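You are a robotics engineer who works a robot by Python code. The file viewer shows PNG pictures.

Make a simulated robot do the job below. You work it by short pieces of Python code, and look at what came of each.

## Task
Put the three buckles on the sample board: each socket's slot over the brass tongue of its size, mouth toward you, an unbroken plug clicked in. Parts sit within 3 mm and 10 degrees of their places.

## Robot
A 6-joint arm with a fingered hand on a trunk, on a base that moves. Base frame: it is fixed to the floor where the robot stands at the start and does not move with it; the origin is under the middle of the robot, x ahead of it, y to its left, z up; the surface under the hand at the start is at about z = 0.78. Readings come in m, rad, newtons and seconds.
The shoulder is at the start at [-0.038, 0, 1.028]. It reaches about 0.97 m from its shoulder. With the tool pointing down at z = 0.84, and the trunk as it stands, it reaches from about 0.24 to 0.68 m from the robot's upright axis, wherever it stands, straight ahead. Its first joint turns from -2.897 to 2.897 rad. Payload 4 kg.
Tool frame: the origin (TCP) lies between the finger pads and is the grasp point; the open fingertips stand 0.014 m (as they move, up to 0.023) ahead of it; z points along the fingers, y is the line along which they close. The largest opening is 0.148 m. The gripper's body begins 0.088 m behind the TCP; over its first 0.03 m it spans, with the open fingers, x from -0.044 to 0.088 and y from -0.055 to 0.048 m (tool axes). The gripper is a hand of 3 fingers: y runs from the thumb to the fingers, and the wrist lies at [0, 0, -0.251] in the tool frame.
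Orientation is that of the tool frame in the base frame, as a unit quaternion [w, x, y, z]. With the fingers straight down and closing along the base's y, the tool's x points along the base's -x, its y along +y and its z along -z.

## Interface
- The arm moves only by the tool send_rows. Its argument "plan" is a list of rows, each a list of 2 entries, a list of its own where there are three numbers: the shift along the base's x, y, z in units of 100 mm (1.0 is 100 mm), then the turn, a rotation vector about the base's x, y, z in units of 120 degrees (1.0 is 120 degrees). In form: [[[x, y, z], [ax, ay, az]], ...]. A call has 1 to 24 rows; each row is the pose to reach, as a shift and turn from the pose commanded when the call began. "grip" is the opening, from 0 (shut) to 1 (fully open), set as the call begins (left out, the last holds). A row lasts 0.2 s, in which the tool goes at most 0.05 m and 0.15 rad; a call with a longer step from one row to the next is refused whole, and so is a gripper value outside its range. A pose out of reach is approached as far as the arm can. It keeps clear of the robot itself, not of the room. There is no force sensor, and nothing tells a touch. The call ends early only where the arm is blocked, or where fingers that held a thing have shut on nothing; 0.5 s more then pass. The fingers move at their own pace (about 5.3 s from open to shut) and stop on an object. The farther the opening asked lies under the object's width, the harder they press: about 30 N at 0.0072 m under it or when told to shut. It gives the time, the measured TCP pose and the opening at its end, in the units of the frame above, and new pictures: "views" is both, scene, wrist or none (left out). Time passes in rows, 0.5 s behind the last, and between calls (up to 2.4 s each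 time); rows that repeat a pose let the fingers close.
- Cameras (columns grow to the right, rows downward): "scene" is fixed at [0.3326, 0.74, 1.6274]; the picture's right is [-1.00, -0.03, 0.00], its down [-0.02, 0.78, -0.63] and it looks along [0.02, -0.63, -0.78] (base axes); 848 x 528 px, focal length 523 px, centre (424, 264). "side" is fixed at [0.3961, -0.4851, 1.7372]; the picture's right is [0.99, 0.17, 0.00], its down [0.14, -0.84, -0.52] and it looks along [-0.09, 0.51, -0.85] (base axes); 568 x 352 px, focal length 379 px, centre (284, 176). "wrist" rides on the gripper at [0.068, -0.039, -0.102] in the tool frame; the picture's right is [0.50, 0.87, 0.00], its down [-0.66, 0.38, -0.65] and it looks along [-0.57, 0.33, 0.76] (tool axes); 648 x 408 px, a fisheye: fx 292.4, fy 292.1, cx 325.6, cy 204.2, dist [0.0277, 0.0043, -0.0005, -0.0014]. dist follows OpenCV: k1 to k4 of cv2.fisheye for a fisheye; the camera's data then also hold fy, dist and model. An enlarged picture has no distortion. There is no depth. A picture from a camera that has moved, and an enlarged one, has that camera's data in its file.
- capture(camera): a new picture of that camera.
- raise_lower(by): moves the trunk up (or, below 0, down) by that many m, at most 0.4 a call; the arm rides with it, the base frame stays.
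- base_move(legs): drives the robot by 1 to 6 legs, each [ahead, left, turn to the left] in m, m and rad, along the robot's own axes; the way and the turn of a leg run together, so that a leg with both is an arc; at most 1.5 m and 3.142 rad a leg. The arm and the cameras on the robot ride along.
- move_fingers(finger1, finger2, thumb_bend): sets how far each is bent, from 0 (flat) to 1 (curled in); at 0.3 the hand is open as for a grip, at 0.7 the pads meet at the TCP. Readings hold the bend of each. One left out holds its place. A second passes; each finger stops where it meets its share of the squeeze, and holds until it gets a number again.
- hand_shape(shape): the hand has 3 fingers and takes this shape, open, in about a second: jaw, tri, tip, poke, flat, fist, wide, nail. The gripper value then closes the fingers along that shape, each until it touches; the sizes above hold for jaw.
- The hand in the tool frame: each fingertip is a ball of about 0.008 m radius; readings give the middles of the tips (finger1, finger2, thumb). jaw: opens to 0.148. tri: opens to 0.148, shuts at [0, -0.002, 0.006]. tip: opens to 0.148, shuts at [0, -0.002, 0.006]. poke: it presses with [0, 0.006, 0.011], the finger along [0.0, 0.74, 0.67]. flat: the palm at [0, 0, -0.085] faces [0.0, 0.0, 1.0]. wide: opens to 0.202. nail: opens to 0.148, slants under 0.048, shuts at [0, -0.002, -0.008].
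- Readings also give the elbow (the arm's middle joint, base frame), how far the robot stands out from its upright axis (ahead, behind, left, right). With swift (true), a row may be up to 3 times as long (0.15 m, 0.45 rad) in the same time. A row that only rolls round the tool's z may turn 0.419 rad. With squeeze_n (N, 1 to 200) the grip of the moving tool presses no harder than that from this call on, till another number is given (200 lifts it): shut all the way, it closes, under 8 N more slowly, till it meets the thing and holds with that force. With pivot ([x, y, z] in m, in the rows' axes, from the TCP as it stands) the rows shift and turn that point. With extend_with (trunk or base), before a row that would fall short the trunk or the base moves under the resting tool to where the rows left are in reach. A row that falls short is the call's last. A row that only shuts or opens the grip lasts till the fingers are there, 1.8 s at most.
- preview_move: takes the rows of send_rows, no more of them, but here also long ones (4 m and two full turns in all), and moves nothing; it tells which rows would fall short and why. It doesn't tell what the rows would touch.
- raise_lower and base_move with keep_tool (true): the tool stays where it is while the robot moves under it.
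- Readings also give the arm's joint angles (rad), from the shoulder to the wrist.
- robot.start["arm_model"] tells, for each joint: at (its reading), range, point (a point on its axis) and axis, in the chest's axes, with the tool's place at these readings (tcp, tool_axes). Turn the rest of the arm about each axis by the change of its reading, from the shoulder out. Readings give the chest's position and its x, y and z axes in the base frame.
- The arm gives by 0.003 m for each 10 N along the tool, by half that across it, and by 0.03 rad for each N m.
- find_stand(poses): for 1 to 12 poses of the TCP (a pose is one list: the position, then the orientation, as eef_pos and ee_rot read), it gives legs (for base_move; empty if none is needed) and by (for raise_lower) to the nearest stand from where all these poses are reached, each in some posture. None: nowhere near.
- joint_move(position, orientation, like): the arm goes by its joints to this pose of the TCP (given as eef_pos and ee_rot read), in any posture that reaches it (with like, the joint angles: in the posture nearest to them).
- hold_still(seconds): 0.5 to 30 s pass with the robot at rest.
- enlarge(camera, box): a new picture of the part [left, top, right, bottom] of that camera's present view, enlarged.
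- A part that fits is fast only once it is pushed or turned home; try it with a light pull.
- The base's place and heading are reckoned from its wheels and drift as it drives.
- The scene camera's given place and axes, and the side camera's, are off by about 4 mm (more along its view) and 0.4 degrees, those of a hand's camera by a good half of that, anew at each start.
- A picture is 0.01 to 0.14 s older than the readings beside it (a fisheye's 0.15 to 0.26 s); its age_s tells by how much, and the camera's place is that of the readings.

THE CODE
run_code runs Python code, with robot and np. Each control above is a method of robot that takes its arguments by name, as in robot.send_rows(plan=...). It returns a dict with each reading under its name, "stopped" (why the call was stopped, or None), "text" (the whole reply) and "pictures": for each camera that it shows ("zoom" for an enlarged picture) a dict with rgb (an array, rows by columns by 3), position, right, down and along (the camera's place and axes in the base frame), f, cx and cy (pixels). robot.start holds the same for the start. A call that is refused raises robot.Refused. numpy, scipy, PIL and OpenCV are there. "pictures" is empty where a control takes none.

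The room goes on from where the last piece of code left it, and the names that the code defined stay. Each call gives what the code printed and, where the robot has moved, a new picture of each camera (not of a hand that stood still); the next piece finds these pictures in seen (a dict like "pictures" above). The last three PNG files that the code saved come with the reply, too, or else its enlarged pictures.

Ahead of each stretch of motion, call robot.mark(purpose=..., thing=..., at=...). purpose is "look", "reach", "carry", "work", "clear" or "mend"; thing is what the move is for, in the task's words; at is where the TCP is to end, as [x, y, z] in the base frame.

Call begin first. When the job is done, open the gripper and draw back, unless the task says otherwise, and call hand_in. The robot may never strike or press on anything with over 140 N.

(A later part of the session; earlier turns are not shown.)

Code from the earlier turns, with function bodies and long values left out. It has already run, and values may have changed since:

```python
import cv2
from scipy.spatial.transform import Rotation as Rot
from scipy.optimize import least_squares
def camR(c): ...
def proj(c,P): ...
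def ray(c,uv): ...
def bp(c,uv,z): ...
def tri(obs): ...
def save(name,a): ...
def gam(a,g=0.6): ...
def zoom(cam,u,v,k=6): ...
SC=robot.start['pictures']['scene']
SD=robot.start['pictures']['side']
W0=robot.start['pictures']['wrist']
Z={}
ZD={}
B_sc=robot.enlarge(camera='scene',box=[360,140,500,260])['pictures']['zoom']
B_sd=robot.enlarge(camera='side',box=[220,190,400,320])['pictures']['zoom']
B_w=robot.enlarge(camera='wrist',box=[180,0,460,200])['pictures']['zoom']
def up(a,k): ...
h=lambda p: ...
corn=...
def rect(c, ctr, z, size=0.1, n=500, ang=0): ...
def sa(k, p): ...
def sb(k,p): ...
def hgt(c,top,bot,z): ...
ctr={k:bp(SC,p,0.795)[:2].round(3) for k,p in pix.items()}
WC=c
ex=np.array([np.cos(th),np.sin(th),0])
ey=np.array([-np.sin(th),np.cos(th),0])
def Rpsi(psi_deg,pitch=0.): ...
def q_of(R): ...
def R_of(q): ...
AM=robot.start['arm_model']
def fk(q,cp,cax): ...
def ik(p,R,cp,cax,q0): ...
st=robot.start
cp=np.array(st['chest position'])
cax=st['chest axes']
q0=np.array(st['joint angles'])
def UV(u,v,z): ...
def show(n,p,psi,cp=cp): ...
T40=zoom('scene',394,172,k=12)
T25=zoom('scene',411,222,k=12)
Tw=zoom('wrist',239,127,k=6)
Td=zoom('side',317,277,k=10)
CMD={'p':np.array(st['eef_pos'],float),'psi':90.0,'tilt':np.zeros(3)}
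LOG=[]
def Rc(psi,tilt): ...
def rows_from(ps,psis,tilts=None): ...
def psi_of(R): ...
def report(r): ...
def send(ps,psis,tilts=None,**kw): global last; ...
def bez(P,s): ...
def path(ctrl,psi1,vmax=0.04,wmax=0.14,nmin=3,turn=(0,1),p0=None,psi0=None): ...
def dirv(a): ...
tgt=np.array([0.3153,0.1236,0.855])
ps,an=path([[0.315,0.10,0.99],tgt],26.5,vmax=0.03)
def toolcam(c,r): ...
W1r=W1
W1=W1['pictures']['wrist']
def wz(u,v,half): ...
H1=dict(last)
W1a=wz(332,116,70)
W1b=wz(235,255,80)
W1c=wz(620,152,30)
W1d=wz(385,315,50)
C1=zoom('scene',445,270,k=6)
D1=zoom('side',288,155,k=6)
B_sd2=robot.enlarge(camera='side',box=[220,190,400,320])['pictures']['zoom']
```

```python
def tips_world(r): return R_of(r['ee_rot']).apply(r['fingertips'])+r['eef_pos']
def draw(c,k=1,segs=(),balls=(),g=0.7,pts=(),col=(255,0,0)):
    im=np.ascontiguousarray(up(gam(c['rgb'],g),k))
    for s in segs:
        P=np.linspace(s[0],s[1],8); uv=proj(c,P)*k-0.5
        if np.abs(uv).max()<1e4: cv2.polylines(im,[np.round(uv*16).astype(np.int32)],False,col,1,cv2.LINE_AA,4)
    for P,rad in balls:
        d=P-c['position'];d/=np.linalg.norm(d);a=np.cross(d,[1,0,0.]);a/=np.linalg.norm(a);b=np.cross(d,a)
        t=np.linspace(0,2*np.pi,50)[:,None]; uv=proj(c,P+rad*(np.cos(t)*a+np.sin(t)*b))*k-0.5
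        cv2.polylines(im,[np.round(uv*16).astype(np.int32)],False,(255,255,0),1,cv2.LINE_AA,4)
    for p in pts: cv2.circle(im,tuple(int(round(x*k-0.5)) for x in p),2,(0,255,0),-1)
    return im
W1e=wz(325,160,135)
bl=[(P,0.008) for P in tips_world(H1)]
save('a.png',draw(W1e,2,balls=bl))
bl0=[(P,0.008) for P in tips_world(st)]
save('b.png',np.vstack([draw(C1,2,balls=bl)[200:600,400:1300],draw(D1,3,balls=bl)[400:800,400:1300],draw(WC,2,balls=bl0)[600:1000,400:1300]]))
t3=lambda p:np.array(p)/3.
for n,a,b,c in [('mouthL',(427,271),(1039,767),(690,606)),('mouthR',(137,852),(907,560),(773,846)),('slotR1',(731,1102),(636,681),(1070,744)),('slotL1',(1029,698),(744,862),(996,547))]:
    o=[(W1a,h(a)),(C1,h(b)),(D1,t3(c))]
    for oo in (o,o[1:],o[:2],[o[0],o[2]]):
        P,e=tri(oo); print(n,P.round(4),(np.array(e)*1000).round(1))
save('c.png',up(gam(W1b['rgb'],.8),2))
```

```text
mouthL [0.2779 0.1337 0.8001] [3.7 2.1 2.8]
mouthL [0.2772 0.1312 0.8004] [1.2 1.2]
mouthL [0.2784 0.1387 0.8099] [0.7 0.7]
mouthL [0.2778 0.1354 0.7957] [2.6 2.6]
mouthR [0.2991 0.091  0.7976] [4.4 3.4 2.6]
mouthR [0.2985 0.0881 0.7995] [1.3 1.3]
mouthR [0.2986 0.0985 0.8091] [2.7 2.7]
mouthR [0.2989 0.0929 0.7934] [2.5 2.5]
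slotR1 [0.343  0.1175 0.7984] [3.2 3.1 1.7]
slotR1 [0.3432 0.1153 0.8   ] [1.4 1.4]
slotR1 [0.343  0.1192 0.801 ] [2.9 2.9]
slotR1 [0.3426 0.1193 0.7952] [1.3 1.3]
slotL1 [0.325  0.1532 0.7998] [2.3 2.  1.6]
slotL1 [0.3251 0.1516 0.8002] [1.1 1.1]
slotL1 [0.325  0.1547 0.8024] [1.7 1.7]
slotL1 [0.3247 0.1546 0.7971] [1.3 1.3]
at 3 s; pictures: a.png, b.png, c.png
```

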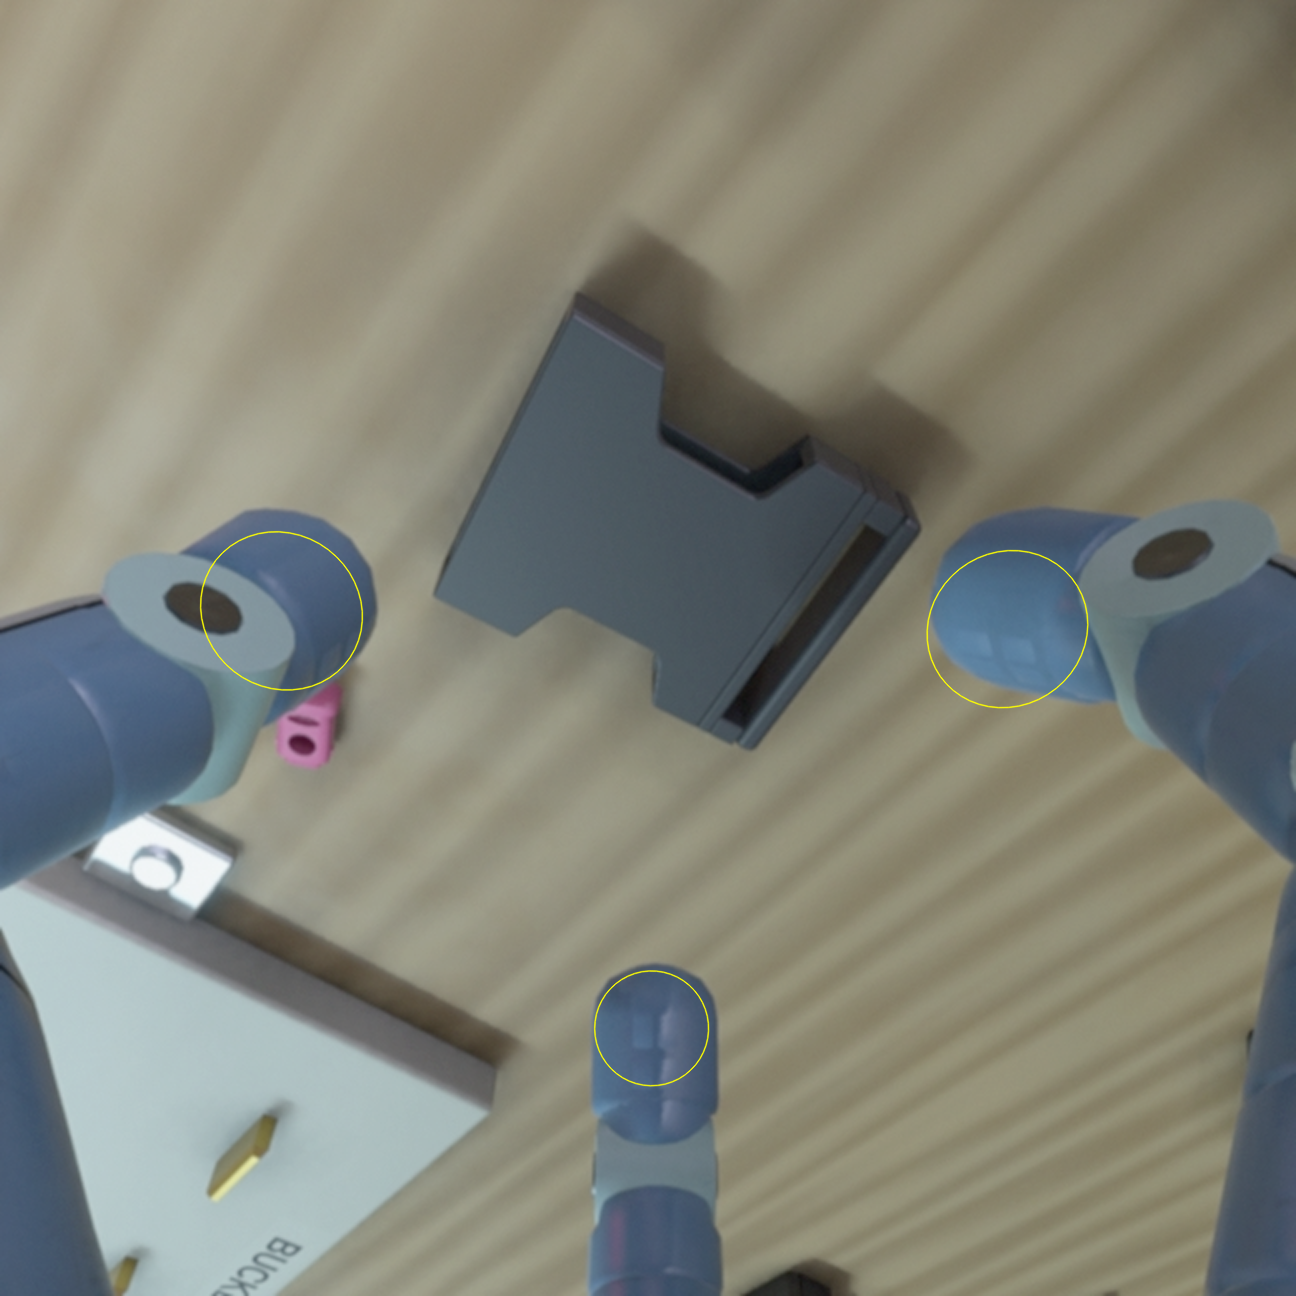

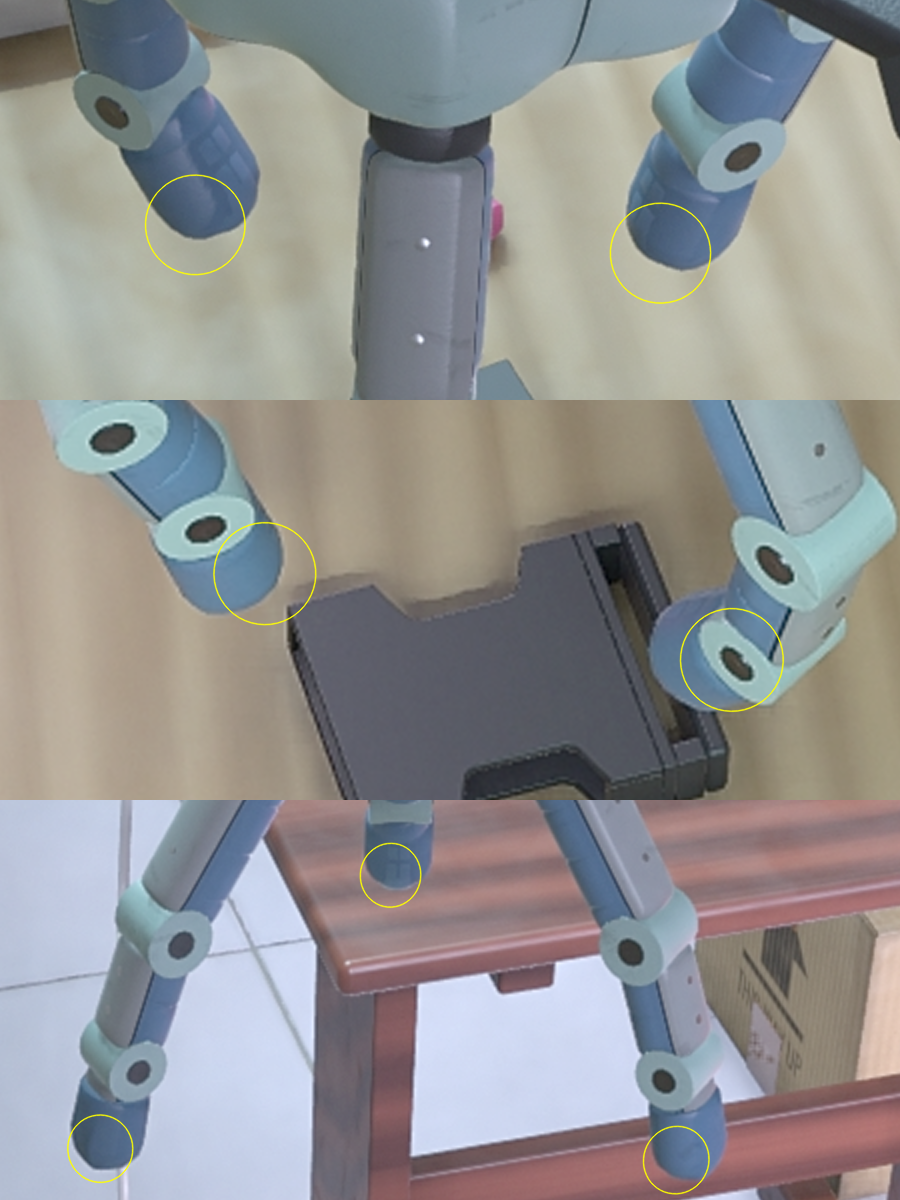

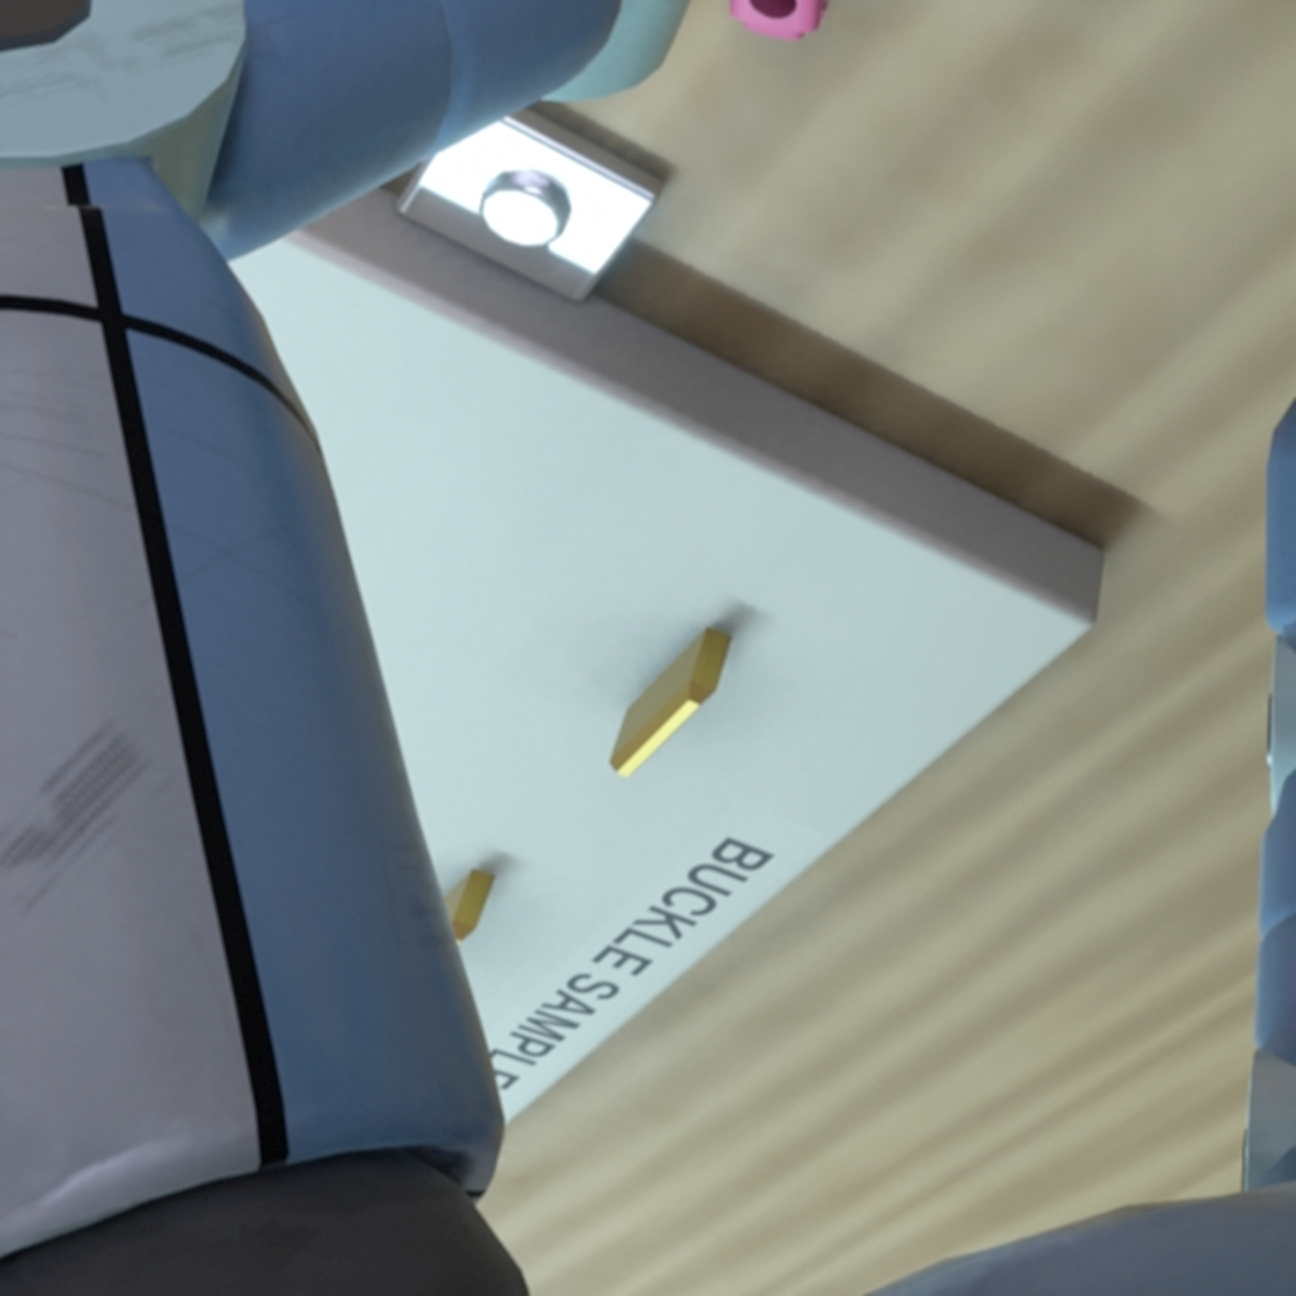

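```python
PR={}   # name -> [value, prior, sigma]   (mm, deg)
def par(n,v,s): PR[n]=[float(v),float(v),float(s)]
def par6(n,st_,sr):
    for i in range(3): par(f'{n}.t{i}',0,st_); par(f'{n}.r{i}',0,sr)
par6('scene',5,0.4);par6('side',5,0.4);par6('wrist',2.5,0.25)
def V(): return {k:v[0] for k,v in PR.items()}
def g6(v,n): return np.array([v[f'{n}.t{i}'] for i in range(3)])/1000, np.radians([v[f'{n}.r{i}'] for i in range(3)])
def rv2m(r): return cv2.Rodrigues(np.asarray(r,float))[0]
def orth(M): u,_,w=np.linalg.svd(M); return u@w
def tag(c,kind,stn=None,frame=None):
    c['kind']=kind;c['stn']=stn;c['M']=orth(camR(c));c['frame']=frame
    if stn and f'{stn}.t0' not in PR: par6(stn,0.2,0.04)
    return c
def cc(c,v=None):
    v=V() if v is None else v
    M=c['M'];p=np.array(c['position'],float)
    t,r=g6(v,c['kind']); p=p+t@M; M=rv2m(r).T@M
    if c['stn']: t,r=g6(v,c['stn']); p=p+t@M; M=rv2m(r).T@M
    if c.get('frame'):
        t,r=g6(v,c['frame']); Q=rv2m(r); p=Q@p+t; M=M@Q.T
    d=dict(c); d['position']=p; d['right'],d['down'],d['along']=M; return d
for c in [SC,B_sc,C1,WC,T40,T25,*Z.values()]: tag(c,'scene')
for c in [SD,B_sd,B_sd2,D1,Td,*ZD.values()]: tag(c,'side')
for c in [W0,B_w,Tw]: tag(c,'wrist','s0')
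for c in [W1,W1a,W1b,W1c,W1d,W1e]: tag(c,'wrist','s1')
par('zt',787,20);par('bt',12.5,2);par('B.x',407,20);par('B.y',-130,20);par('B.a',17,3)
par('tt',3.4,0.5);par('th',9.7,2);par('sp',85,5);par('bf',28,8);par('bn',152,8);par('bw',132,5)
for s in (25,32,40): par(f'tl{s}',s-2,3)
def place(x,y,z,a,l):
    a=np.radians(a); return np.array([x+l[0]*np.cos(a)-l[1]*np.sin(a),y+l[0]*np.sin(a)+l[1]*np.cos(a),z+l[2]])/1000
def Bp(v,l): return place(v['B.x'],v['B.y'],v['zt']+v['bt'],v['B.a'],l)
def tv(v,s): return {25:1,32:0,40:-1}[s]*v['sp']+v[f'tdv{s}']
for s in (25,32,40): par(f'tdv{s}',0,{25:3,32:.001,40:3}[s]); par(f'tdu{s}',0,{25:3,32:.001,40:3}[s])
def Tp(s,fr,lr,up_): return lambda v:Bp(v,(v[f'tdu{s}']+fr*v['tt']/2,tv(v,s)+lr*v[f'tl{s}']/2,up_*v['th']))
def Cp(fr,lr,dn=0): return lambda v:Bp(v,(v['bf'] if fr>0 else -v['bn'],lr*v['bw'],-0.4 if not dn else 0.4-v['bt']))
for s,W,H,n1,n4,s1,x,y,a in [(25,33,10.5,8.5,27,36,571,28,-165),(32,40,12,11.5,33.5,43,539,476,-71.5),(40,48,13.5,14.5,41,52,289,114,26.5)]:
    for n,val,sg in [('W',W,1),('H',H,2),('n1',n1,3),('n4',n4,3),('s1',s1,3),('sl',s+0.5,2),('pl',20,3),('pp',{25:27,32:33,40:41}[s],4)]: par(f'{n}{s}',val,sg)
    par(f'S{s}.x',x,20);par(f'S{s}.y',y,20);par(f'S{s}.a',a,5)
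par('sw',4.8,1)
for s,x,y,a in [(25,514,183,-11),(32,476,360,-65),(40,612,209,-104)]: par(f'P{s}.x',x,20);par(f'P{s}.y',y,20);par(f'P{s}.a',a,5)
def Sl(v,s,n,lr,top=1):
    W=v[f'W{s}']/2-0.1; z=v[f'H{s}']-0.1 if top else 0.1
    return {'m':(0,lr*W,z),'n1':(v[f'n1{s}'],lr*W,z),'n4':(v[f'n4{s}'],lr*W,z),'s1':(v[f's1{s}'],lr*v[f'sl{s}']/2,z),'s2':(v[f's1{s}']+v['sw'],lr*v[f'sl{s}']/2,z),'e':(v[f's1{s}']+v['sw'],lr*W,z)}[n]
par('pw1',3.5,2);par('pw2',16.5,2)
def Pl(v,s,n,lr,top=1):
    W=v[f'W{s}']/2-0.1; z=v[f'H{s}']-0.1 if top else 0.1
    return {'f':(0,lr*W,z),'w1':(-v['pw1'],lr*v[f'sl{s}']/2,z),'w2':(-v['pw2'],lr*v[f'sl{s}']/2,z),'e':(-v['pw2'],lr*W,z),'tip':(v[f'pp{s}'],0,v[f'H{s}']/2+v['tiph'])}[n]
par('tiph',1.5,1.5)
def Sp(s,n,lr,top=1): return lambda v:place(v[f'S{s}.x'],v[f'S{s}.y'],v['zt'],v[f'S{s}.a'],Sl(v,s,n,lr,top))
def Pp(s,n,lr,top=1): return lambda v:place(v[f'P{s}.x'],v[f'P{s}.y'],v['zt'],v[f'P{s}.a'],Pl(v,s,n,lr,top))
OB=[]
def ob(c,uv,fn,sg=1.,name=''): OB.append((c,np.array(uv,float),fn,sg,name))
for k,fr,lr in [('farR',1,-1),('nearR',-1,-1),('nearL',-1,1),('farL',1,1)]:
    for c,p in zip((B_sc,B_sd,B_w),corn[k]): ob(c,h(p),Cp(fr,lr),1.2,k)
ob(B_sc,h((580,946)),Cp(1,1,1),1.5,'fLb');ob(B_sc,h((1290,799)),Cp(-1,1,1),1.5,'nLb')
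ob(W1b,h((1096,624)),Cp(1,1),2,'fL');ob(W1b,h((1105,548)),Cp(1,1,1),2,'fLb')
m1=lambda p,off:((p[0]-off)/2+274,p[1]/2+114); m2=lambda p:((p[0]-1200)/2+184,p[1]/2+26)
for c,f_,s,L in [(W1b,h,25,[((708,627),-1,1,0),((732,635),1,1,0),((689,686),-1,1,1),((714,695),1,1,1),((610,763),-1,-1,1)]),
 (T25,lambda p:m1(p,600),25,[((925,459),1,1,0),((964,454),-1,1,0),((923,391),1,1,1),((965,384),-1,1,1),((855,202),1,-1,1)]),
 (W1b,h,32,[((473,868),-1,1,0),((494,874),1,1,0)]),(B_sc,h,32,[((612,559),1,1,0),((626,557),-1,1,0),((583,454),1,-1,1)]),
 (T40,lambda p:m1(p,0),40,[((316,473),1,1,0),((352,468),-1,1,0),((313,405),1,1,1),((351,399),-1,1,1),((220,147),1,-1,1)]),
 (Tw,h,40,[((541,621),-1,-1,0),((519,655),-1,-1,1),((519,683),1,-1,1),((879,692),-1,1,0),((864,753),1,1,1)]),
 (Td,m2,40,[((1416,487),-1,-1,0),((1445,484),1,-1,0),((1417,467),-1,-1,1),((1450,463),1,-1,1),((1364,152),-1,1,1),((1394,149),1,1,1)]),
 (B_w,h,32,[((570,877),-1,-1,0),((657,895),-1,1,0),((655,914),1,1,1),((566,896),1,-1,1)]),(B_w,h,25,[((805,926),-1,-1,0),((869,938),-1,1,0),((869,957),1,1,1),((803,945),1,-1,1)]),
 (B_sd,h,25,[((546,165),-1,-1,0),((554,164),1,-1,0)]),(B_sd,h,32,[((576,328),-1,-1,0),((584,327),1,-1,0)])]:
    for p,a,b,u in L: ob(c,f_(p),Tp(s,a,b,u),1.,f'T{s}{a}{b}{u}')
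for c,f_,L in [(W1a,h,[((427,271),'m',1,1),((137,852),'m',-1,1),((434,222),'m',1,0),((614,384),'n1',1,1),((307,938),'n1',-1,1),((930,576),'n4',1,1),((592,1079),'n4',-1,1),((1029,698),'s1',1,1),((1077,730),'s2',1,1),((731,1102),'s1',-1,1),((777,1126),'s2',-1,1),((755,1161),'e',-1,1),((913,518),'n4',1,0)]),
 (C1,h,[((1039,767),'m',1,1),((907,560),'m',-1,1),((1036,813),'m',1,0),((958,798),'n1',1,1),((816,854),'n4',1,1),((691,640),'n4',-1,1),((636,681),'s1',-1,1),((744,862),'s1',1,1)]),
 (D1,t3,[((690,606),'m',1,1),((773,846),'m',-1,1),((776,881),'m',-1,0),((774,585),'n1',1,1),((860,823),'n1',-1,1),((922,547),'n4',1,1),((1012,784),'n4',-1,1),((1070,744),'s1',-1,1),((996,547),'s1',1,1)])]:
    for p,n,lr,t in L: ob(c,f_(p),Sp(40,n,lr,t),1.,f'S40{n}{lr}{t}')
# points read in the rectified scene views
def unrect(k,p):
    col={'25':0,'32':1,'40':2}[k[1:]]; row=0 if k[0]=='S' else 1
    P=[ctr[k][0]+(280-(p[1]-560*row))/7000,ctr[k][1]-((p[0]-560*col)-280)/7000,0.799]; return proj(Z[k],P)[0]
for k,L in {'S25':[((129,168),'m',-1,1),((351,108),'m',1,1),((67,190),'m',-1,0),((368,168),'n1',1,1),((402,291),'n4',1,1),((389,354),'s1',1,1),((398,386),'s2',1,1),((216,402),'s1',-1,1)],
 'S32':[((635,200),'m',1,1),((722,463),'m',-1,1),((699,481),'m',-1,0),((712,173),'n1',1,1),((801,437),'n1',-1,1),((853,125),'n4',1,1),((941,390),'n4',-1,1),((929,127),'s1',1,1),((1002,340),'s1',-1,1)],
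 'P25':[((176,821),'f',1,1),((403,870),'f',-1,1),((199,851),'w1',1,1),((373,890),'w1',-1,1)],
 'P32':[((769,716),'f',1,1),((885,970),'f',-1,1),((759,750),'w1',1,1),((853,955),'w1',-1,1)],
 'P40':[((1399,674),'f',1,1),((1315,998),'f',-1,1),((1369,694),'w1',1,1),((1298,966),'w1',-1,1),((1265,1024),'f',-1,0)]}.items():
    for p,n,lr,t in L: ob(Z[k],unrect(k,p),(Sp if k[0]=='S' else Pp)(int(k[1:]),n,lr,t),1.,f'{k}{n}{lr}{t}')
for k,p,n,lr in [('S25',(260,177),'m',1),('S25',(243,105),'m',-1),('S32',(623,111),'m',1),('S32',(541,120),'m',-1),('P32',(637,487),'f',1),('P40',(1054,509),'f',1),('P40',(942,471),'f',-1),('P25',(183,537),'f',-1),('P25',(207,476),'f',1)]:
    ob(*sb(k,p),(Sp if k[0]=='S' else Pp)(int(k[1:]),n,lr,1),1.5,f'{k}{n}{lr}side')
# finger joint caps
CAMOFF=np.array([0.0683,-0.0387,-0.1023]); CAMM=orth(toolcam(W0,st)[1])
def tcp_of(c):
    R=orth(camR(c)).T@CAMM; return np.array(c['position'])-R@CAMOFF,R
p1,R1=tcp_of(W1)
for n,val,sg in [('rd',50,10),('zd',-12,10),('wd',9,2),('rm',60,10),('zm',-35,10),('wm',10,2),('drd',1.3,.7),('drm',1,1),('dzd',0,.5),('dzm',0,1)]: par(n,val,sg)
def cap(al,j,side):
    def f(v):
        a=np.radians(al); r=v['r'+j]+(v['dr'+j] if al==-90 else 0); z=v['z'+j]+(v['dz'+j] if al==-90 else 0); w=side*v['w'+j]
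        return p1+R1@np.array([r*np.cos(a)-w*np.sin(a),r*np.sin(a)+w*np.cos(a),z])/1000
    return f
for c,p,al,j,sd,sg in [(W1e,h((203,608)),-90,'d',1,2),(W1e,h((1173,553)),30,'d',-1,2),(C1,h((1142,356)),-90,'d',1,1.5),(C1,h((511,311)),150,'d',-1,1.5),(D1,t3((605,529)),-90,'d',-1,1.2),(D1,t3((1137,664)),150,'d',1,1.2),
  (C1,h((475,160)),150,'m',-1,1.5),(D1,t3((513,438)),-90,'m',-1,1.2),(D1,t3((1175,565)),150,'m',1,1.2),(W1,(142.5,170.5),-90,'m',1,1.5),(W1,(503.5,171.5),30,'m',-1,1.5)]: ob(c,p,cap(al,j,sd),sg,f'cap{al}{j}{sd}')
EXTRA=[]
def solve(free=None,obs=None,verbose=True):
    names=[n for n in PR if free is None or any(n.startswith(f) for f in free)]; obs=OB if obs is None else obs
    v=V(); pri=np.array([PR[n][1] for n in names]); sg=np.array([PR[n][2] for n in names])
    grp={}
    for o in obs: grp.setdefault(id(o[0]),[]).append(o)
    def f(x):
        v.update(zip(names,x)); out=[]
        for L in grp.values():
            uv=proj(cc(L[0][0],v),[o[2](v) for o in L]); out.append(((uv-np.array([o[1] for o in L]))/np.array([o[3] for o in L])[:,None]).ravel())
        return np.concatenate(out+[np.atleast_1d(e(v)) for e in EXTRA]+[(x-pri)/sg])
    s=least_squares(f,[PR[n][0] for n in names],loss='soft_l1',f_scale=2,x_scale=sg,max_nfev=30)
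    for n,x in zip(names,s.x): PR[n][0]=float(x)
    global SIG
    SIG=dict(zip(names,np.sqrt(np.diag(np.linalg.pinv(s.jac.T@s.jac)))))
    oo=[o for L in grp.values() for o in L]; res=s.fun[:2*len(oo)].reshape(-1,2)
    if verbose: print('rms',np.sqrt((res**2).mean()).round(2),[(o[4],o[0]['kind'],r_.round(1).tolist()) for o,r_ in zip(oo,res) if np.abs(r_).max()>2.2])
def pp(*pre): print('; '.join(f"{n} {PR[n][0]:.2f}±{SIG.get(n,0):.2f}" for n in PR if any(n.startswith(p) for p in pre)))
import time;t_=time.time();solve();print(time.time()-t_);pp('')
```

```text
rms 1.1 [('farR', 'scene', [0.0, 3.1]), ('nearR', 'scene', [0.8, 2.3]), ('farL', 'scene', [1.7, 2.3]), ('T321-11', 'scene', [-1.8, -4.6]), ('farR', 'side', [-0.3, -3.1]), ('nearR', 'side', [-0.1, -2.5]), ('T32-1-10', 'side', [0.5, 3.8]), ('T321-10', 'side', [0.3, 3.8]), ('farR', 'wrist', [4.2, 1.8]), ('nearR', 'wrist', [5.2, 1.2]), ('nearL', 'wrist', [2.5, 0.9]), ('T32-1-10', 'wrist', [-5.1, -1.9]), ('T32-110', 'wrist', [-2.4, -1.4]), ('T32111', 'wrist', [-2.7, 0.0]), ('T321-11', 'wrist', [-5.0, -0.5]), ('T32110', 'wrist', [-0.3, 2.6]), ('P32f1side', 'side', [-0.2, 2.9])]
3.3569092750549316
scene.t0 0.87±2.11; scene.r0 -0.36±0.09; scene.t1 0.62±1.86; scene.r1 -0.18±0.11; scene.t2 -2.07±2.35; scene.r2 0.20±0.11; side.t0 0.75±2.26; side.r0 0.01±0.14; side.t1 4.27±2.69; side.r1 0.21±0.12; side.t2 2.62±2.43; side.r2 0.09±0.11; wrist.t0 -1.37±0.54; wrist.r0 -0.15±0.12; wrist.t1 -0.04±1.40; wrist.r1 0.03±0.11; wrist.t2 -0.85±1.60; wrist.r2 -0.01±0.12; s0.t0 -0.02±0.20; s0.r0 0.03±0.04; s0.t1 -0.14±0.21; s0.r1 -0.00±0.04; s0.t2 0.03±0.20; s0.r2 0.03±0.04; s1.t0 0.01±0.20; s1.r0 -0.03±0.04; s1.t1 0.14±0.21; s1.r1 0.00±0.04; s1.t2 -0.04±0.20; s1.r2 -0.03±0.04; zt 778.41±2.32; bt 12.94±0.38; B.x 410.71±0.50; B.y -121.30±0.68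; B.a 17.16±0.13; tt 3.65±0.09; th 9.16±0.15; sp 85.69±1.97; bf 39.06±0.37; bn 143.07±0.45; bw 133.02±0.49; tl25 24.41±0.24; tl32 33.06±0.95; tl40 39.53±0.16; tdv25 -0.31±2.00; tdu25 0.27±0.24; tdv32 0.00±0.00; tdu32 -0.00±0.00; tdv40 -0.56±2.00; tdu40 -0.25±0.25; W25 33.42±0.29; H25 10.86±0.36; n125 8.88±0.37; n425 27.28±0.37; s125 35.75±0.27; sl25 25.63±0.34; pl25 20.00±3.00; pp25 27.00±4.00; S25.x 575.71±0.56; S25.y 27.28±0.65; S25.a -165.22±0.38; W32 40.43±0.19; H32 12.16±0.59; n132 11.74±0.24; n432 33.12±0.27; s132 43.55±0.28; sl32 32.54±0.25; pl32 20.00±3.00; pp32 33.00±4.00; S32.x 543.60±1.01; S32.y 480.05±0.94; S32.a -71.43±0.21; W40 48.44±0.16; H40 11.84±0.26; n140 14.43±0.13; n440 40.45±0.17; s140 51.90±0.20; sl40 40.62±0.18; pl40 20.00±3.00; pp40 41.00±4.00; S40.x 291.32±0.34; S40.y 112.19±0.26; S40.a 26.39±0.14; sw 4.60±0.15; P25.x 519.34±0.53; P25.y 183.93±0.54; P25.a -12.64±0.56; P32.x 480.53±0.72; P32.y 362.16±0.73; P32.a -65.54±0.44; P40.x 617.64±0.74; P40.y 210.98±0.73; P40.a -104.63±0.36; pw1 3.48±0.16; pw2 16.50±2.00; tiph 1.50±1.50; rd 56.05±0.36; zd -9.99±2.28; wd 8.09±0.49; rm 62.08±0.36; zm -42.42±2.22; wm 8.62±0.53; drd -5.64±0.63; drm 2.03±0.62; dzd -1.91±0.74; dzm -0.92±0.60
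at 3 s; pictures: none, as the robot has not moved
```

```python
for n in ('drd','drm','dzd','dzm'): PR[n][2]=10.
def solve(free=None,obs=None,verbose=True,rounds=3):
    names=[n for n in PR if free is None or any(n.startswith(f) for f in free)]; obs=OB if obs is None else obs
    v=V(); pri=np.array([PR[n][1] for n in names]); sg=np.array([PR[n][2] for n in names])
    grp={}
    for o in obs: grp.setdefault(id(o[0]),[]).append(o)
    oo=[o for L in grp.values() for o in L]; w=np.ones(2*len(oo))
    def f(x):
        v.update(zip(names,x)); out=[]
        for L in grp.values():
            uv=proj(cc(L[0][0],v),[o[2](v) for o in L]); out.append(((uv-np.array([o[1] for o in L]))/np.array([o[3] for o in L])[:,None]).ravel())
        return np.concatenate([np.concatenate(out)*w]+[np.atleast_1d(e(v)) for e in EXTRA]+[(x-pri)/sg])
    x=np.array([PR[n][0] for n in names])
    for it in range(rounds):
        s=least_squares(f,x,x_scale=sg,method='lm',ftol=1e-5,xtol=1e-7); x=s.x
        res=(s.fun[:2*len(oo)]/w).reshape(-1,2); w=np.repeat(1/np.sqrt(np.maximum(1,np.linalg.norm(res,axis=1)/1.5)),2)
    for n,a in zip(names,x): PR[n][0]=float(a)
    global SIG
    SIG=dict(zip(names,np.sqrt(np.diag(np.linalg.inv(s.jac.T@s.jac)))))
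    if verbose: print('rms',np.sqrt((res**2).mean()).round(2),[(o[4],o[0]['kind'],r_.round(1).tolist()) for o,r_ in zip(oo,res) if np.abs(r_).max()>2.0])
solve();pp('scene','side','wrist','z','b','B','t','d','r','W','H')
save('a.png',np.vstack([draw(cc(C1),2,balls=bl)[250:550,400:1300],draw(cc(D1),3,balls=bl)[450:750,400:1300],draw(cc(WC),2,balls=bl0)[600:1000,400:1300]]))
save('b.png',draw(cc(W1e),2,balls=bl)[450:1150])
```

```text
rms 1.09 [('farR', 'scene', [-0.1, 3.2]), ('nearR', 'scene', [0.5, 2.4]), ('farL', 'scene', [1.7, 2.2]), ('T321-11', 'scene', [-1.8, -4.7]), ('farR', 'side', [-0.2, -3.2]), ('nearR', 'side', [0.1, -2.6]), ('T32-1-10', 'side', [0.5, 3.9]), ('T321-10', 'side', [0.3, 3.9]), ('farR', 'wrist', [4.4, 1.9]), ('nearR', 'wrist', [5.4, 1.7]), ('nearL', 'wrist', [2.1, 1.1]), ('T32-1-10', 'wrist', [-5.3, -1.9]), ('T32-110', 'wrist', [-2.3, -1.3]), ('T32111', 'wrist', [-2.6, 0.1]), ('T321-11', 'wrist', [-5.2, -0.4]), ('T25-111', 'wrist', [0.7, -2.1]), ('T32110', 'wrist', [-0.3, 2.5]), ('P32f1side', 'side', [-0.2, 3.0])]
scene.t0 1.07±2.04; scene.r0 -0.34±0.08; scene.t1 0.84±1.79; scene.r1 -0.20±0.11; scene.t2 -1.61±2.28; scene.r2 0.14±0.10; side.t0 1.52±2.21; side.r0 -0.00±0.13; side.t1 3.97±2.54; side.r1 0.17±0.12; side.t2 2.84±2.35; side.r2 0.05±0.11; wrist.t0 -1.55±0.53; wrist.r0 -0.15±0.11; wrist.t1 0.16±1.37; wrist.r1 0.09±0.11; wrist.t2 -0.92±1.56; wrist.r2 -0.06±0.11; zt 778.56±2.27; bt 12.99±0.36; B.x 410.91±0.48; B.y -121.13±0.61; B.a 17.23±0.13; tt 3.66±0.09; th 9.16±0.14; bf 39.09±0.39; bn 142.88±0.48; bw 132.90±0.38; tl25 24.40±0.23; tl32 33.26±0.65; tl40 39.53±0.16; tdv25 -0.31±1.97; tdu25 0.31±0.25; tdv32 0.00±0.00; tdu32 -0.00±0.00; tdv40 -0.55±1.97; tdu40 -0.29±0.27; W25 33.41±0.27; H25 10.83±0.35; W32 40.40±0.18; H32 12.04±0.54; W40 48.43±0.16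; H40 11.85±0.25; tiph 1.50±1.50; rd 56.28±0.33; zd -9.26±2.23; rm 61.99±0.38; zm -42.43±2.17; drd -6.19±0.58; drm 2.18±0.68; dzd -3.90±0.68; dzm -1.38±0.68
at 3 s; pictures: a.png, b.png
```

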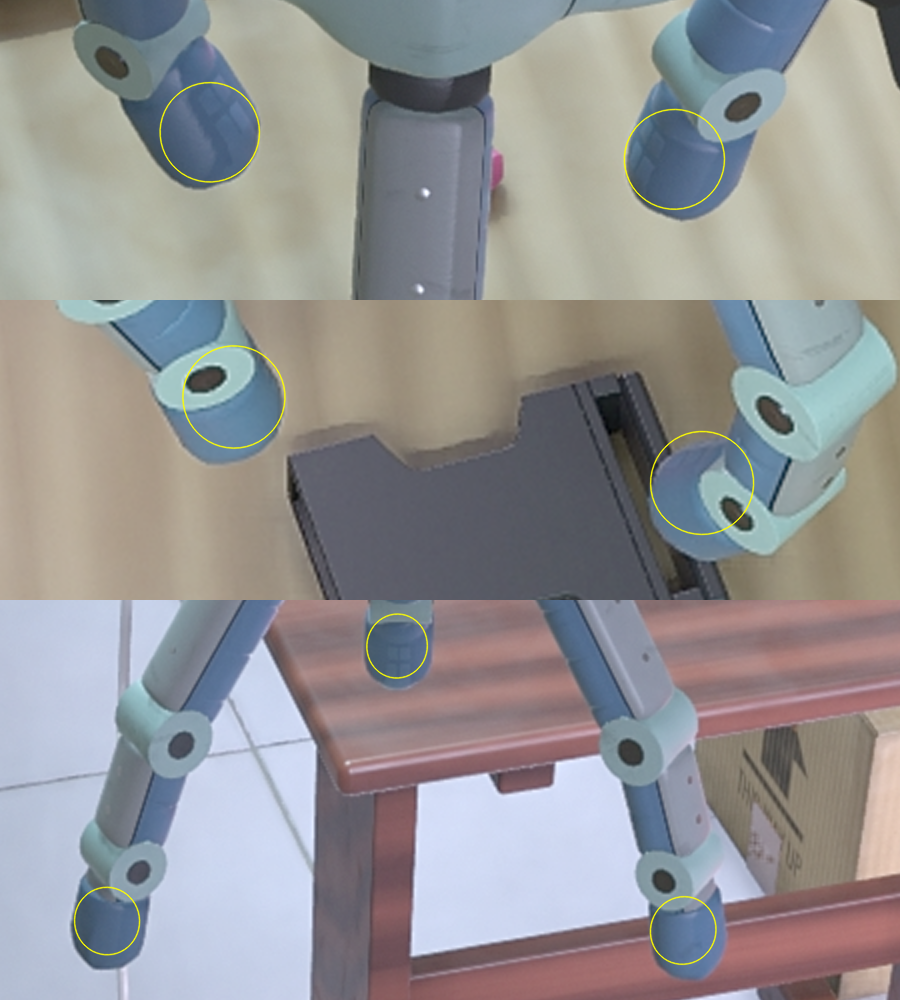

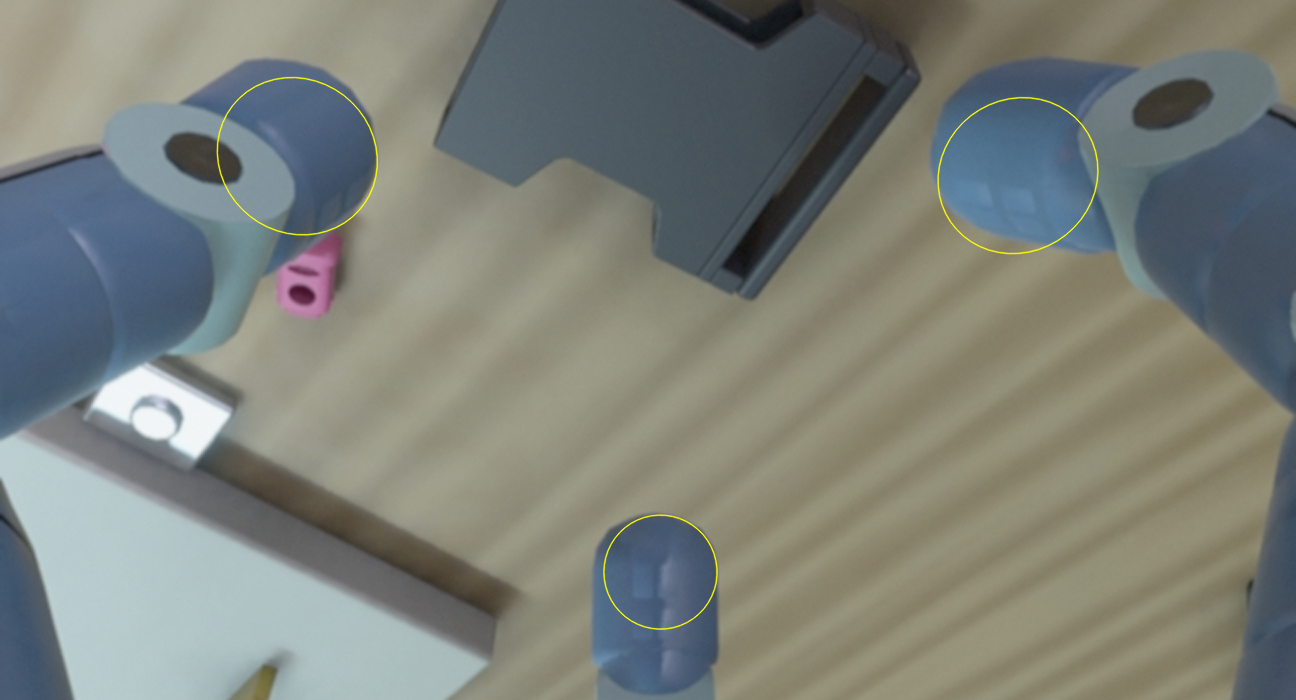

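```python
par('bo',-3,5)
def Cp(fr,lr,dn=0): return lambda v:Bp(v,(v['bf'] if fr>0 else -v['bn'],v['bo']+lr*v['bw'],-0.4 if not dn else 0.4-v['bt']))
mp={'farR':(1,-1),'nearR':(-1,-1),'nearL':(-1,1),'farL':(1,1),'fLb':(1,1,1),'nLb':(-1,1,1),'fL':(1,1)}
OB[:]=[(c,uv,Cp(*mp[n]) if n in mp else f,s,n) for c,uv,f,s,n in OB]
solve();pp('scene','side','wrist','z','b','B','t','W','H','S40','sp')
def tipsil(c,uv,P,rad=8.5,sg=1.):
    def f(v):
        k=cc(c,v); return (np.linalg.norm(np.cross(P-k['position'],ray(k,uv)))*1000-rad)/sg
    return f
tw1=tips_world(H1);tw0=tips_world(st)
E=[tipsil(C1,h((602,438)),tw1[1]),tipsil(C1,h((1082,469)),tw1[2]),tipsil(D1,t3((620,614)),tw1[2]),tipsil(D1,t3((1105,710)),tw1[1]),tipsil(WC,h((505,969)),tw0[1]),tipsil(WC,h((1085,979)),tw0[0]),tipsil(WC,h((797,688)),tw0[2]),tipsil(W1e,h((655,964)),tw1[1])]
print([round(e(V())+8.5,1) for e in E])
EXTRA[:]=E
solve();pp('scene','side','wrist','z','b','B','t','W','H','S40','sp')
save('b.png',draw(cc(W1e),2,balls=bl)[450:1150])
```

```text
rms 0.55 [('P32f1side', 'side', [-0.3, 3.1])]
scene.t0 0.26±1.98; scene.r0 -0.28±0.08; scene.t1 1.97±1.76; scene.r1 -0.15±0.11; scene.t2 -1.04±2.26; scene.r2 0.11±0.10; side.t0 0.80±2.18; side.r0 -0.05±0.13; side.t1 3.04±2.51; side.r1 0.21±0.12; side.t2 3.63±2.33; side.r2 0.02±0.11; wrist.t0 -1.87±0.53; wrist.r0 -0.14±0.11; wrist.t1 0.35±1.36; wrist.r1 0.17±0.11; wrist.t2 -1.17±1.56; wrist.r2 -0.05±0.11; zt 778.48±2.26; bt 13.47±0.35; B.x 409.96±0.46; B.y -118.49±0.60; B.a 17.11±0.12; tt 3.66±0.09; th 9.14±0.14; sp 85.69±1.96; bf 39.09±0.32; bn 142.89±0.40; bw 133.82±0.33; tl25 24.39±0.23; tl32 31.00±0.47; tl40 39.51±0.15; tdv25 -2.83±1.97; tdu25 0.23±0.21; tdv32 0.00±0.00; tdu32 -0.00±0.00; tdv40 -3.07±1.97; tdu40 -0.06±0.22; W25 33.38±0.27; H25 10.94±0.35; W32 40.36±0.18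; H32 11.97±0.54; W40 48.43±0.16; H40 11.99±0.25; S40.x 291.31±0.33; S40.y 112.02±0.25; S40.a 26.48±0.13; tiph 1.50±1.50; zd -9.27±2.22; zm -42.64±2.17; bo -4.83±0.32
[np.float64(9.1), np.float64(9.6), np.float64(10.7), np.float64(11.9), np.float64(11.5), np.float64(11.5), np.float64(10.5), np.float64(8.1)]
rms 0.56 [('P32f1side', 'side', [-0.2, 3.1])]
scene.t0 -0.19±1.95; scene.r0 -0.29±0.08; scene.t1 0.33±1.40; scene.r1 -0.12±0.11; scene.t2 -3.57±1.63; scene.r2 0.08±0.10; side.t0 0.64±2.16; side.r0 -0.02±0.13; side.t1 2.25±2.40; side.r1 0.22±0.11; side.t2 1.45±1.81; side.r2 0.01±0.10; wrist.t0 -1.85±0.52; wrist.r0 -0.16±0.10; wrist.t1 1.81±0.51; wrist.r1 0.18±0.10; wrist.t2 -3.04±0.54; wrist.r2 -0.06±0.11; zt 780.92±0.73; bt 13.45±0.35; B.x 409.97±0.45; B.y -118.44±0.53; B.a 17.13±0.12; tt 3.66±0.09; th 9.14±0.14; sp 85.70±1.96; bf 39.10±0.31; bn 142.94±0.37; bw 133.83±0.30; tl25 24.40±0.23; tl32 31.00±0.47; tl40 39.51±0.15; tdv25 -2.82±1.97; tdu25 0.24±0.20; tdv32 0.00±0.00; tdu32 -0.00±0.00; tdv40 -3.07±1.97; tdu40 -0.07±0.22; W25 33.40±0.27; H25 10.92±0.35; W32 40.37±0.17; H32 12.03±0.54; W40 48.43±0.14; H40 11.99±0.24; S40.x 291.25±0.30; S40.y 112.11±0.24; S40.a 26.49±0.13; tiph 1.50±1.50; zd -11.72±0.93; zm -45.06±0.85; bo -4.82±0.32
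at 3 s; pictures: b.png
```

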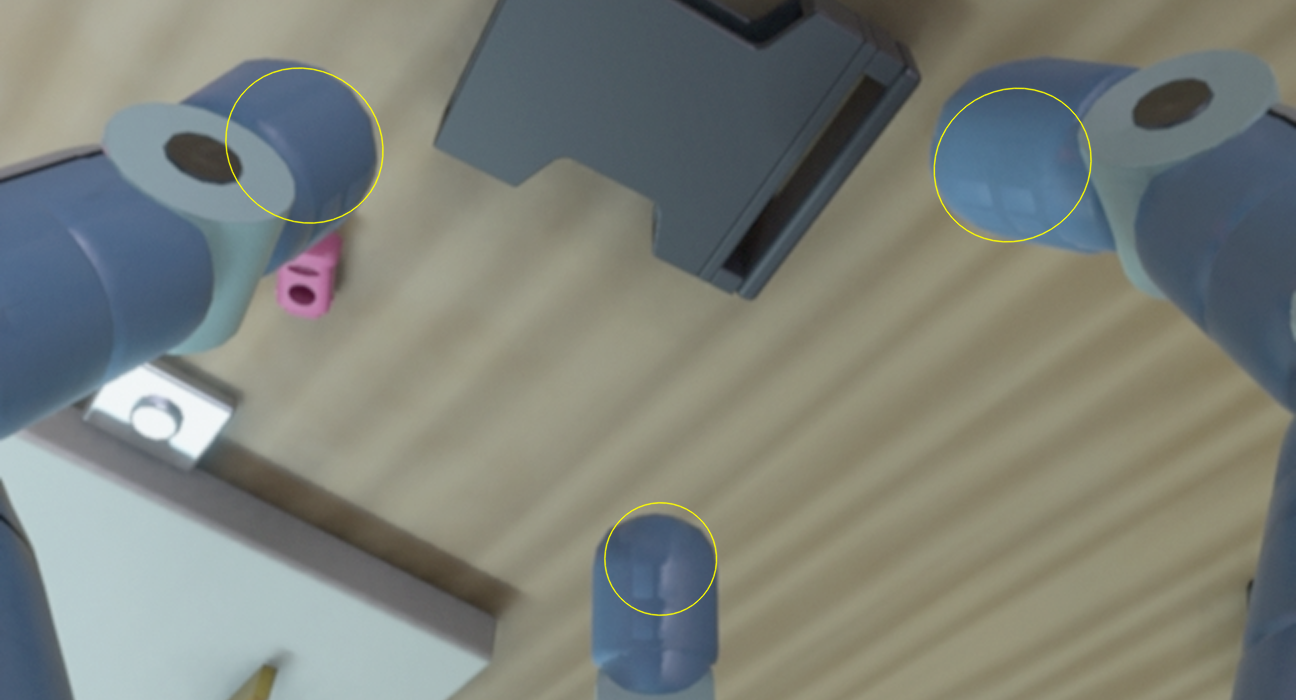

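```python
EXTRA[:]=[lambda v:(v['zt']-780.0)/0.1]
solve(verbose=False)
print(p1-CMD['p'])
v=V(); tgt=place(v['S40.x'],v['S40.y'],795.2,v['S40.a'],(30,0,0))-np.array([0.0007,0.0004,0])
ps,an=path([[tgt[0],tgt[1],0.83],tgt],26.6,vmax=0.015)
r=send(ps,an,views='wrist')
W2=r['pictures']['wrist']; print(toolcam(W2,r)[0], tcp_of(W2)[0])
W2a=wz(325,185,120); C2=zoom('scene',443,288)
save('a.png',gam(W2a['rgb'],.7)); save('b.png',gam(C2['rgb'],.7))
```

```text
[ 0.00104622  0.00014669 -0.00015274]
t 4.9 stopped None pos [0.3182 0.1272 0.7953] err mm [0.7 2.2 0.1] psi 26.24 rot err deg [-0.1   0.06 -0.36]
 width 0.0714 bend [0.51, 0.51, 0.51] tips [[0.0362, 0.0222, 0.0054], [-0.0364, 0.0216, 0.0062], [-0.0001, -0.0437, 0.0062]]
 q [-20.  16.   0. 129.  -9.  25.   2.] chest [-0.0664, 0.0002, 1.0338] base [-0.0019, -0.0007, -0.001]
[ 0.06710202 -0.04129278 -0.10290095] [0.31655923 0.12510746 0.79594939]
at 5 s; pictures: scene, wrist, side, a.png, b.png
```

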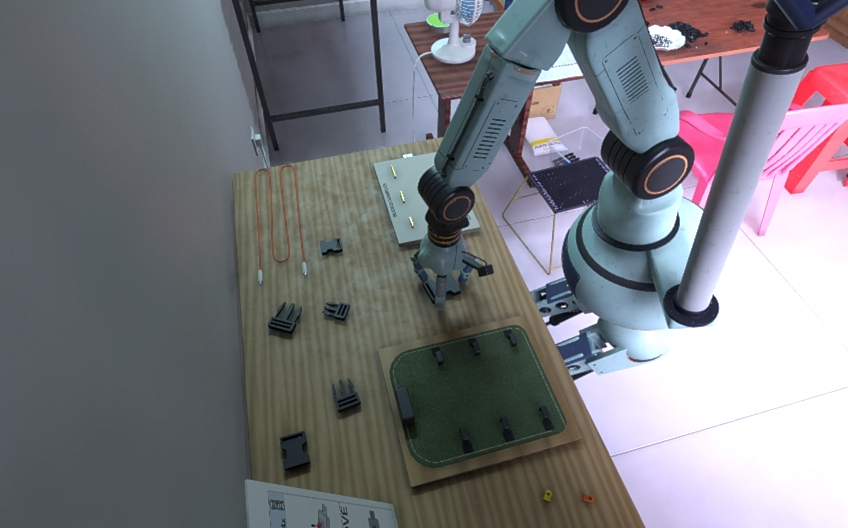

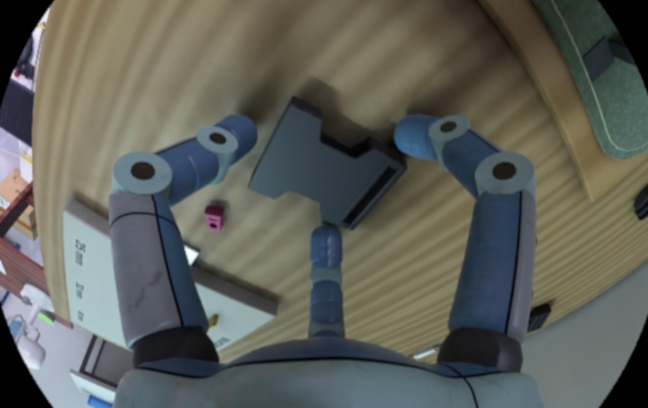

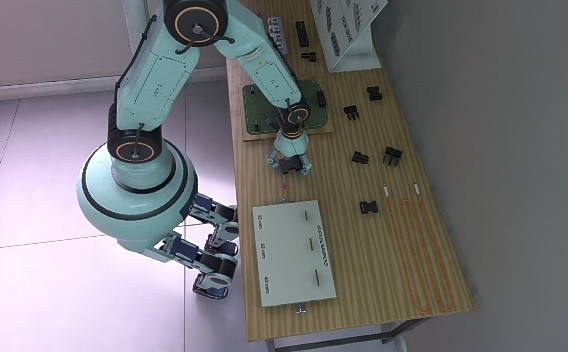

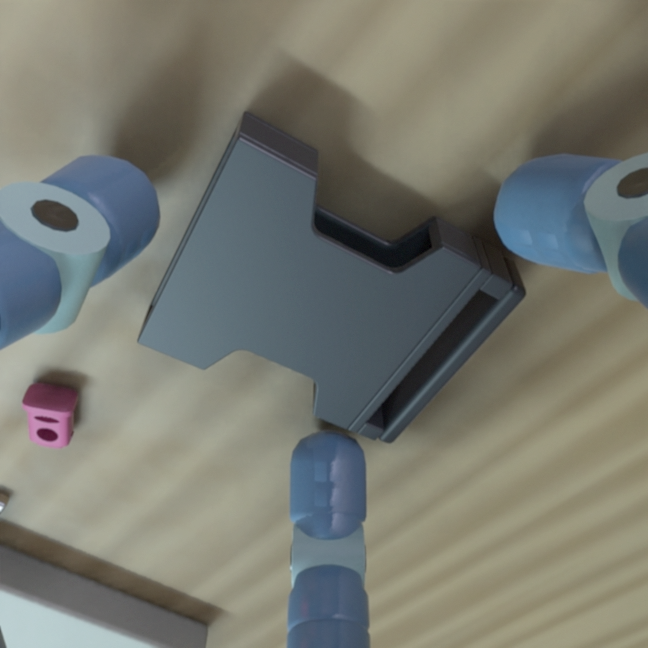

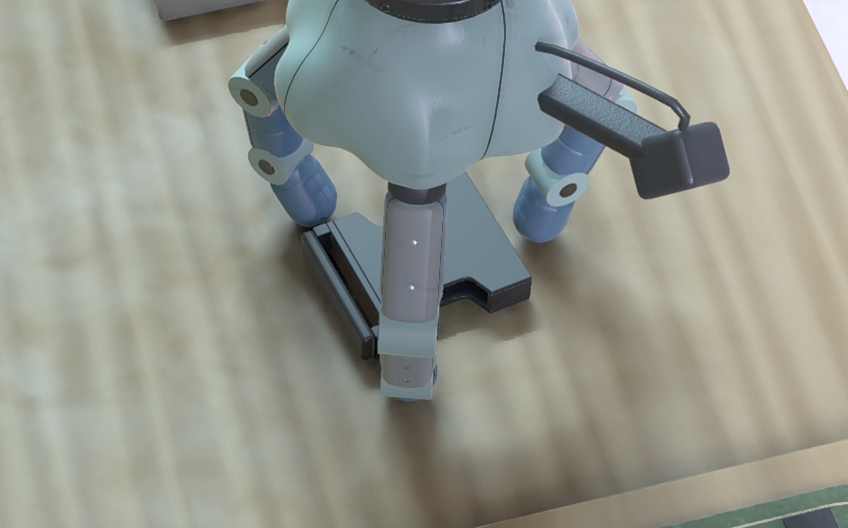

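```python
for c in (W2,W2a,seen['wrist']): print(c['position'],tcp_of(c)[0],c['age_s'])
tag(W2a,'wrist','s2')
for i in range(3): PR[f's2.t{i}'][2]=3; PR[f's2.r{i}'][2]=0.1
n0=len(OB)
for p,n,lr,t in [((238.5,135),'m',1,1),((137,342),'m',-1,1),((244,111),'m',1,0),((318,173),'n1',1,1),((203,369.5),'n1',-1,1),((442,246),'n4',1,1),((315,416),'n4',-1,1),((479,289),'s1',1,1),((499,299),'s2',1,1),((367,422),'s1',-1,1),((384,429),'s2',-1,1)]: ob(W2a,p,Sp(40,n,lr,t),1.,n)
solve(free=['s2'],obs=OB[n0:]);pp('s2')
v=V();print(g6(v,'s2')[0]@W2a['M'])
```

```text
[0.2516 0.1693 0.8982] [0.31655923 0.12510746 0.79594939] 0.179
[0.2516 0.1693 0.8982] [0.31655923 0.12510746 0.79594939] 0.179
[0.2516 0.1693 0.8982] [0.31655923 0.12510746 0.79594939] 0.179
rms 1.49 [('n1', 'wrist', [-1.0, 5.2]), ('n4', 'wrist', [-2.6, -1.7])]
s2.t0 2.07±0.24; s2.r0 0.03±0.10; s2.t1 1.72±0.25; s2.r1 -0.08±0.09; s2.t2 -0.31±0.27; s2.r2 0.14±0.08
[0.00205799 0.00111995 0.00135438]
at 5 s; pictures: none, as the robot has not moved
```

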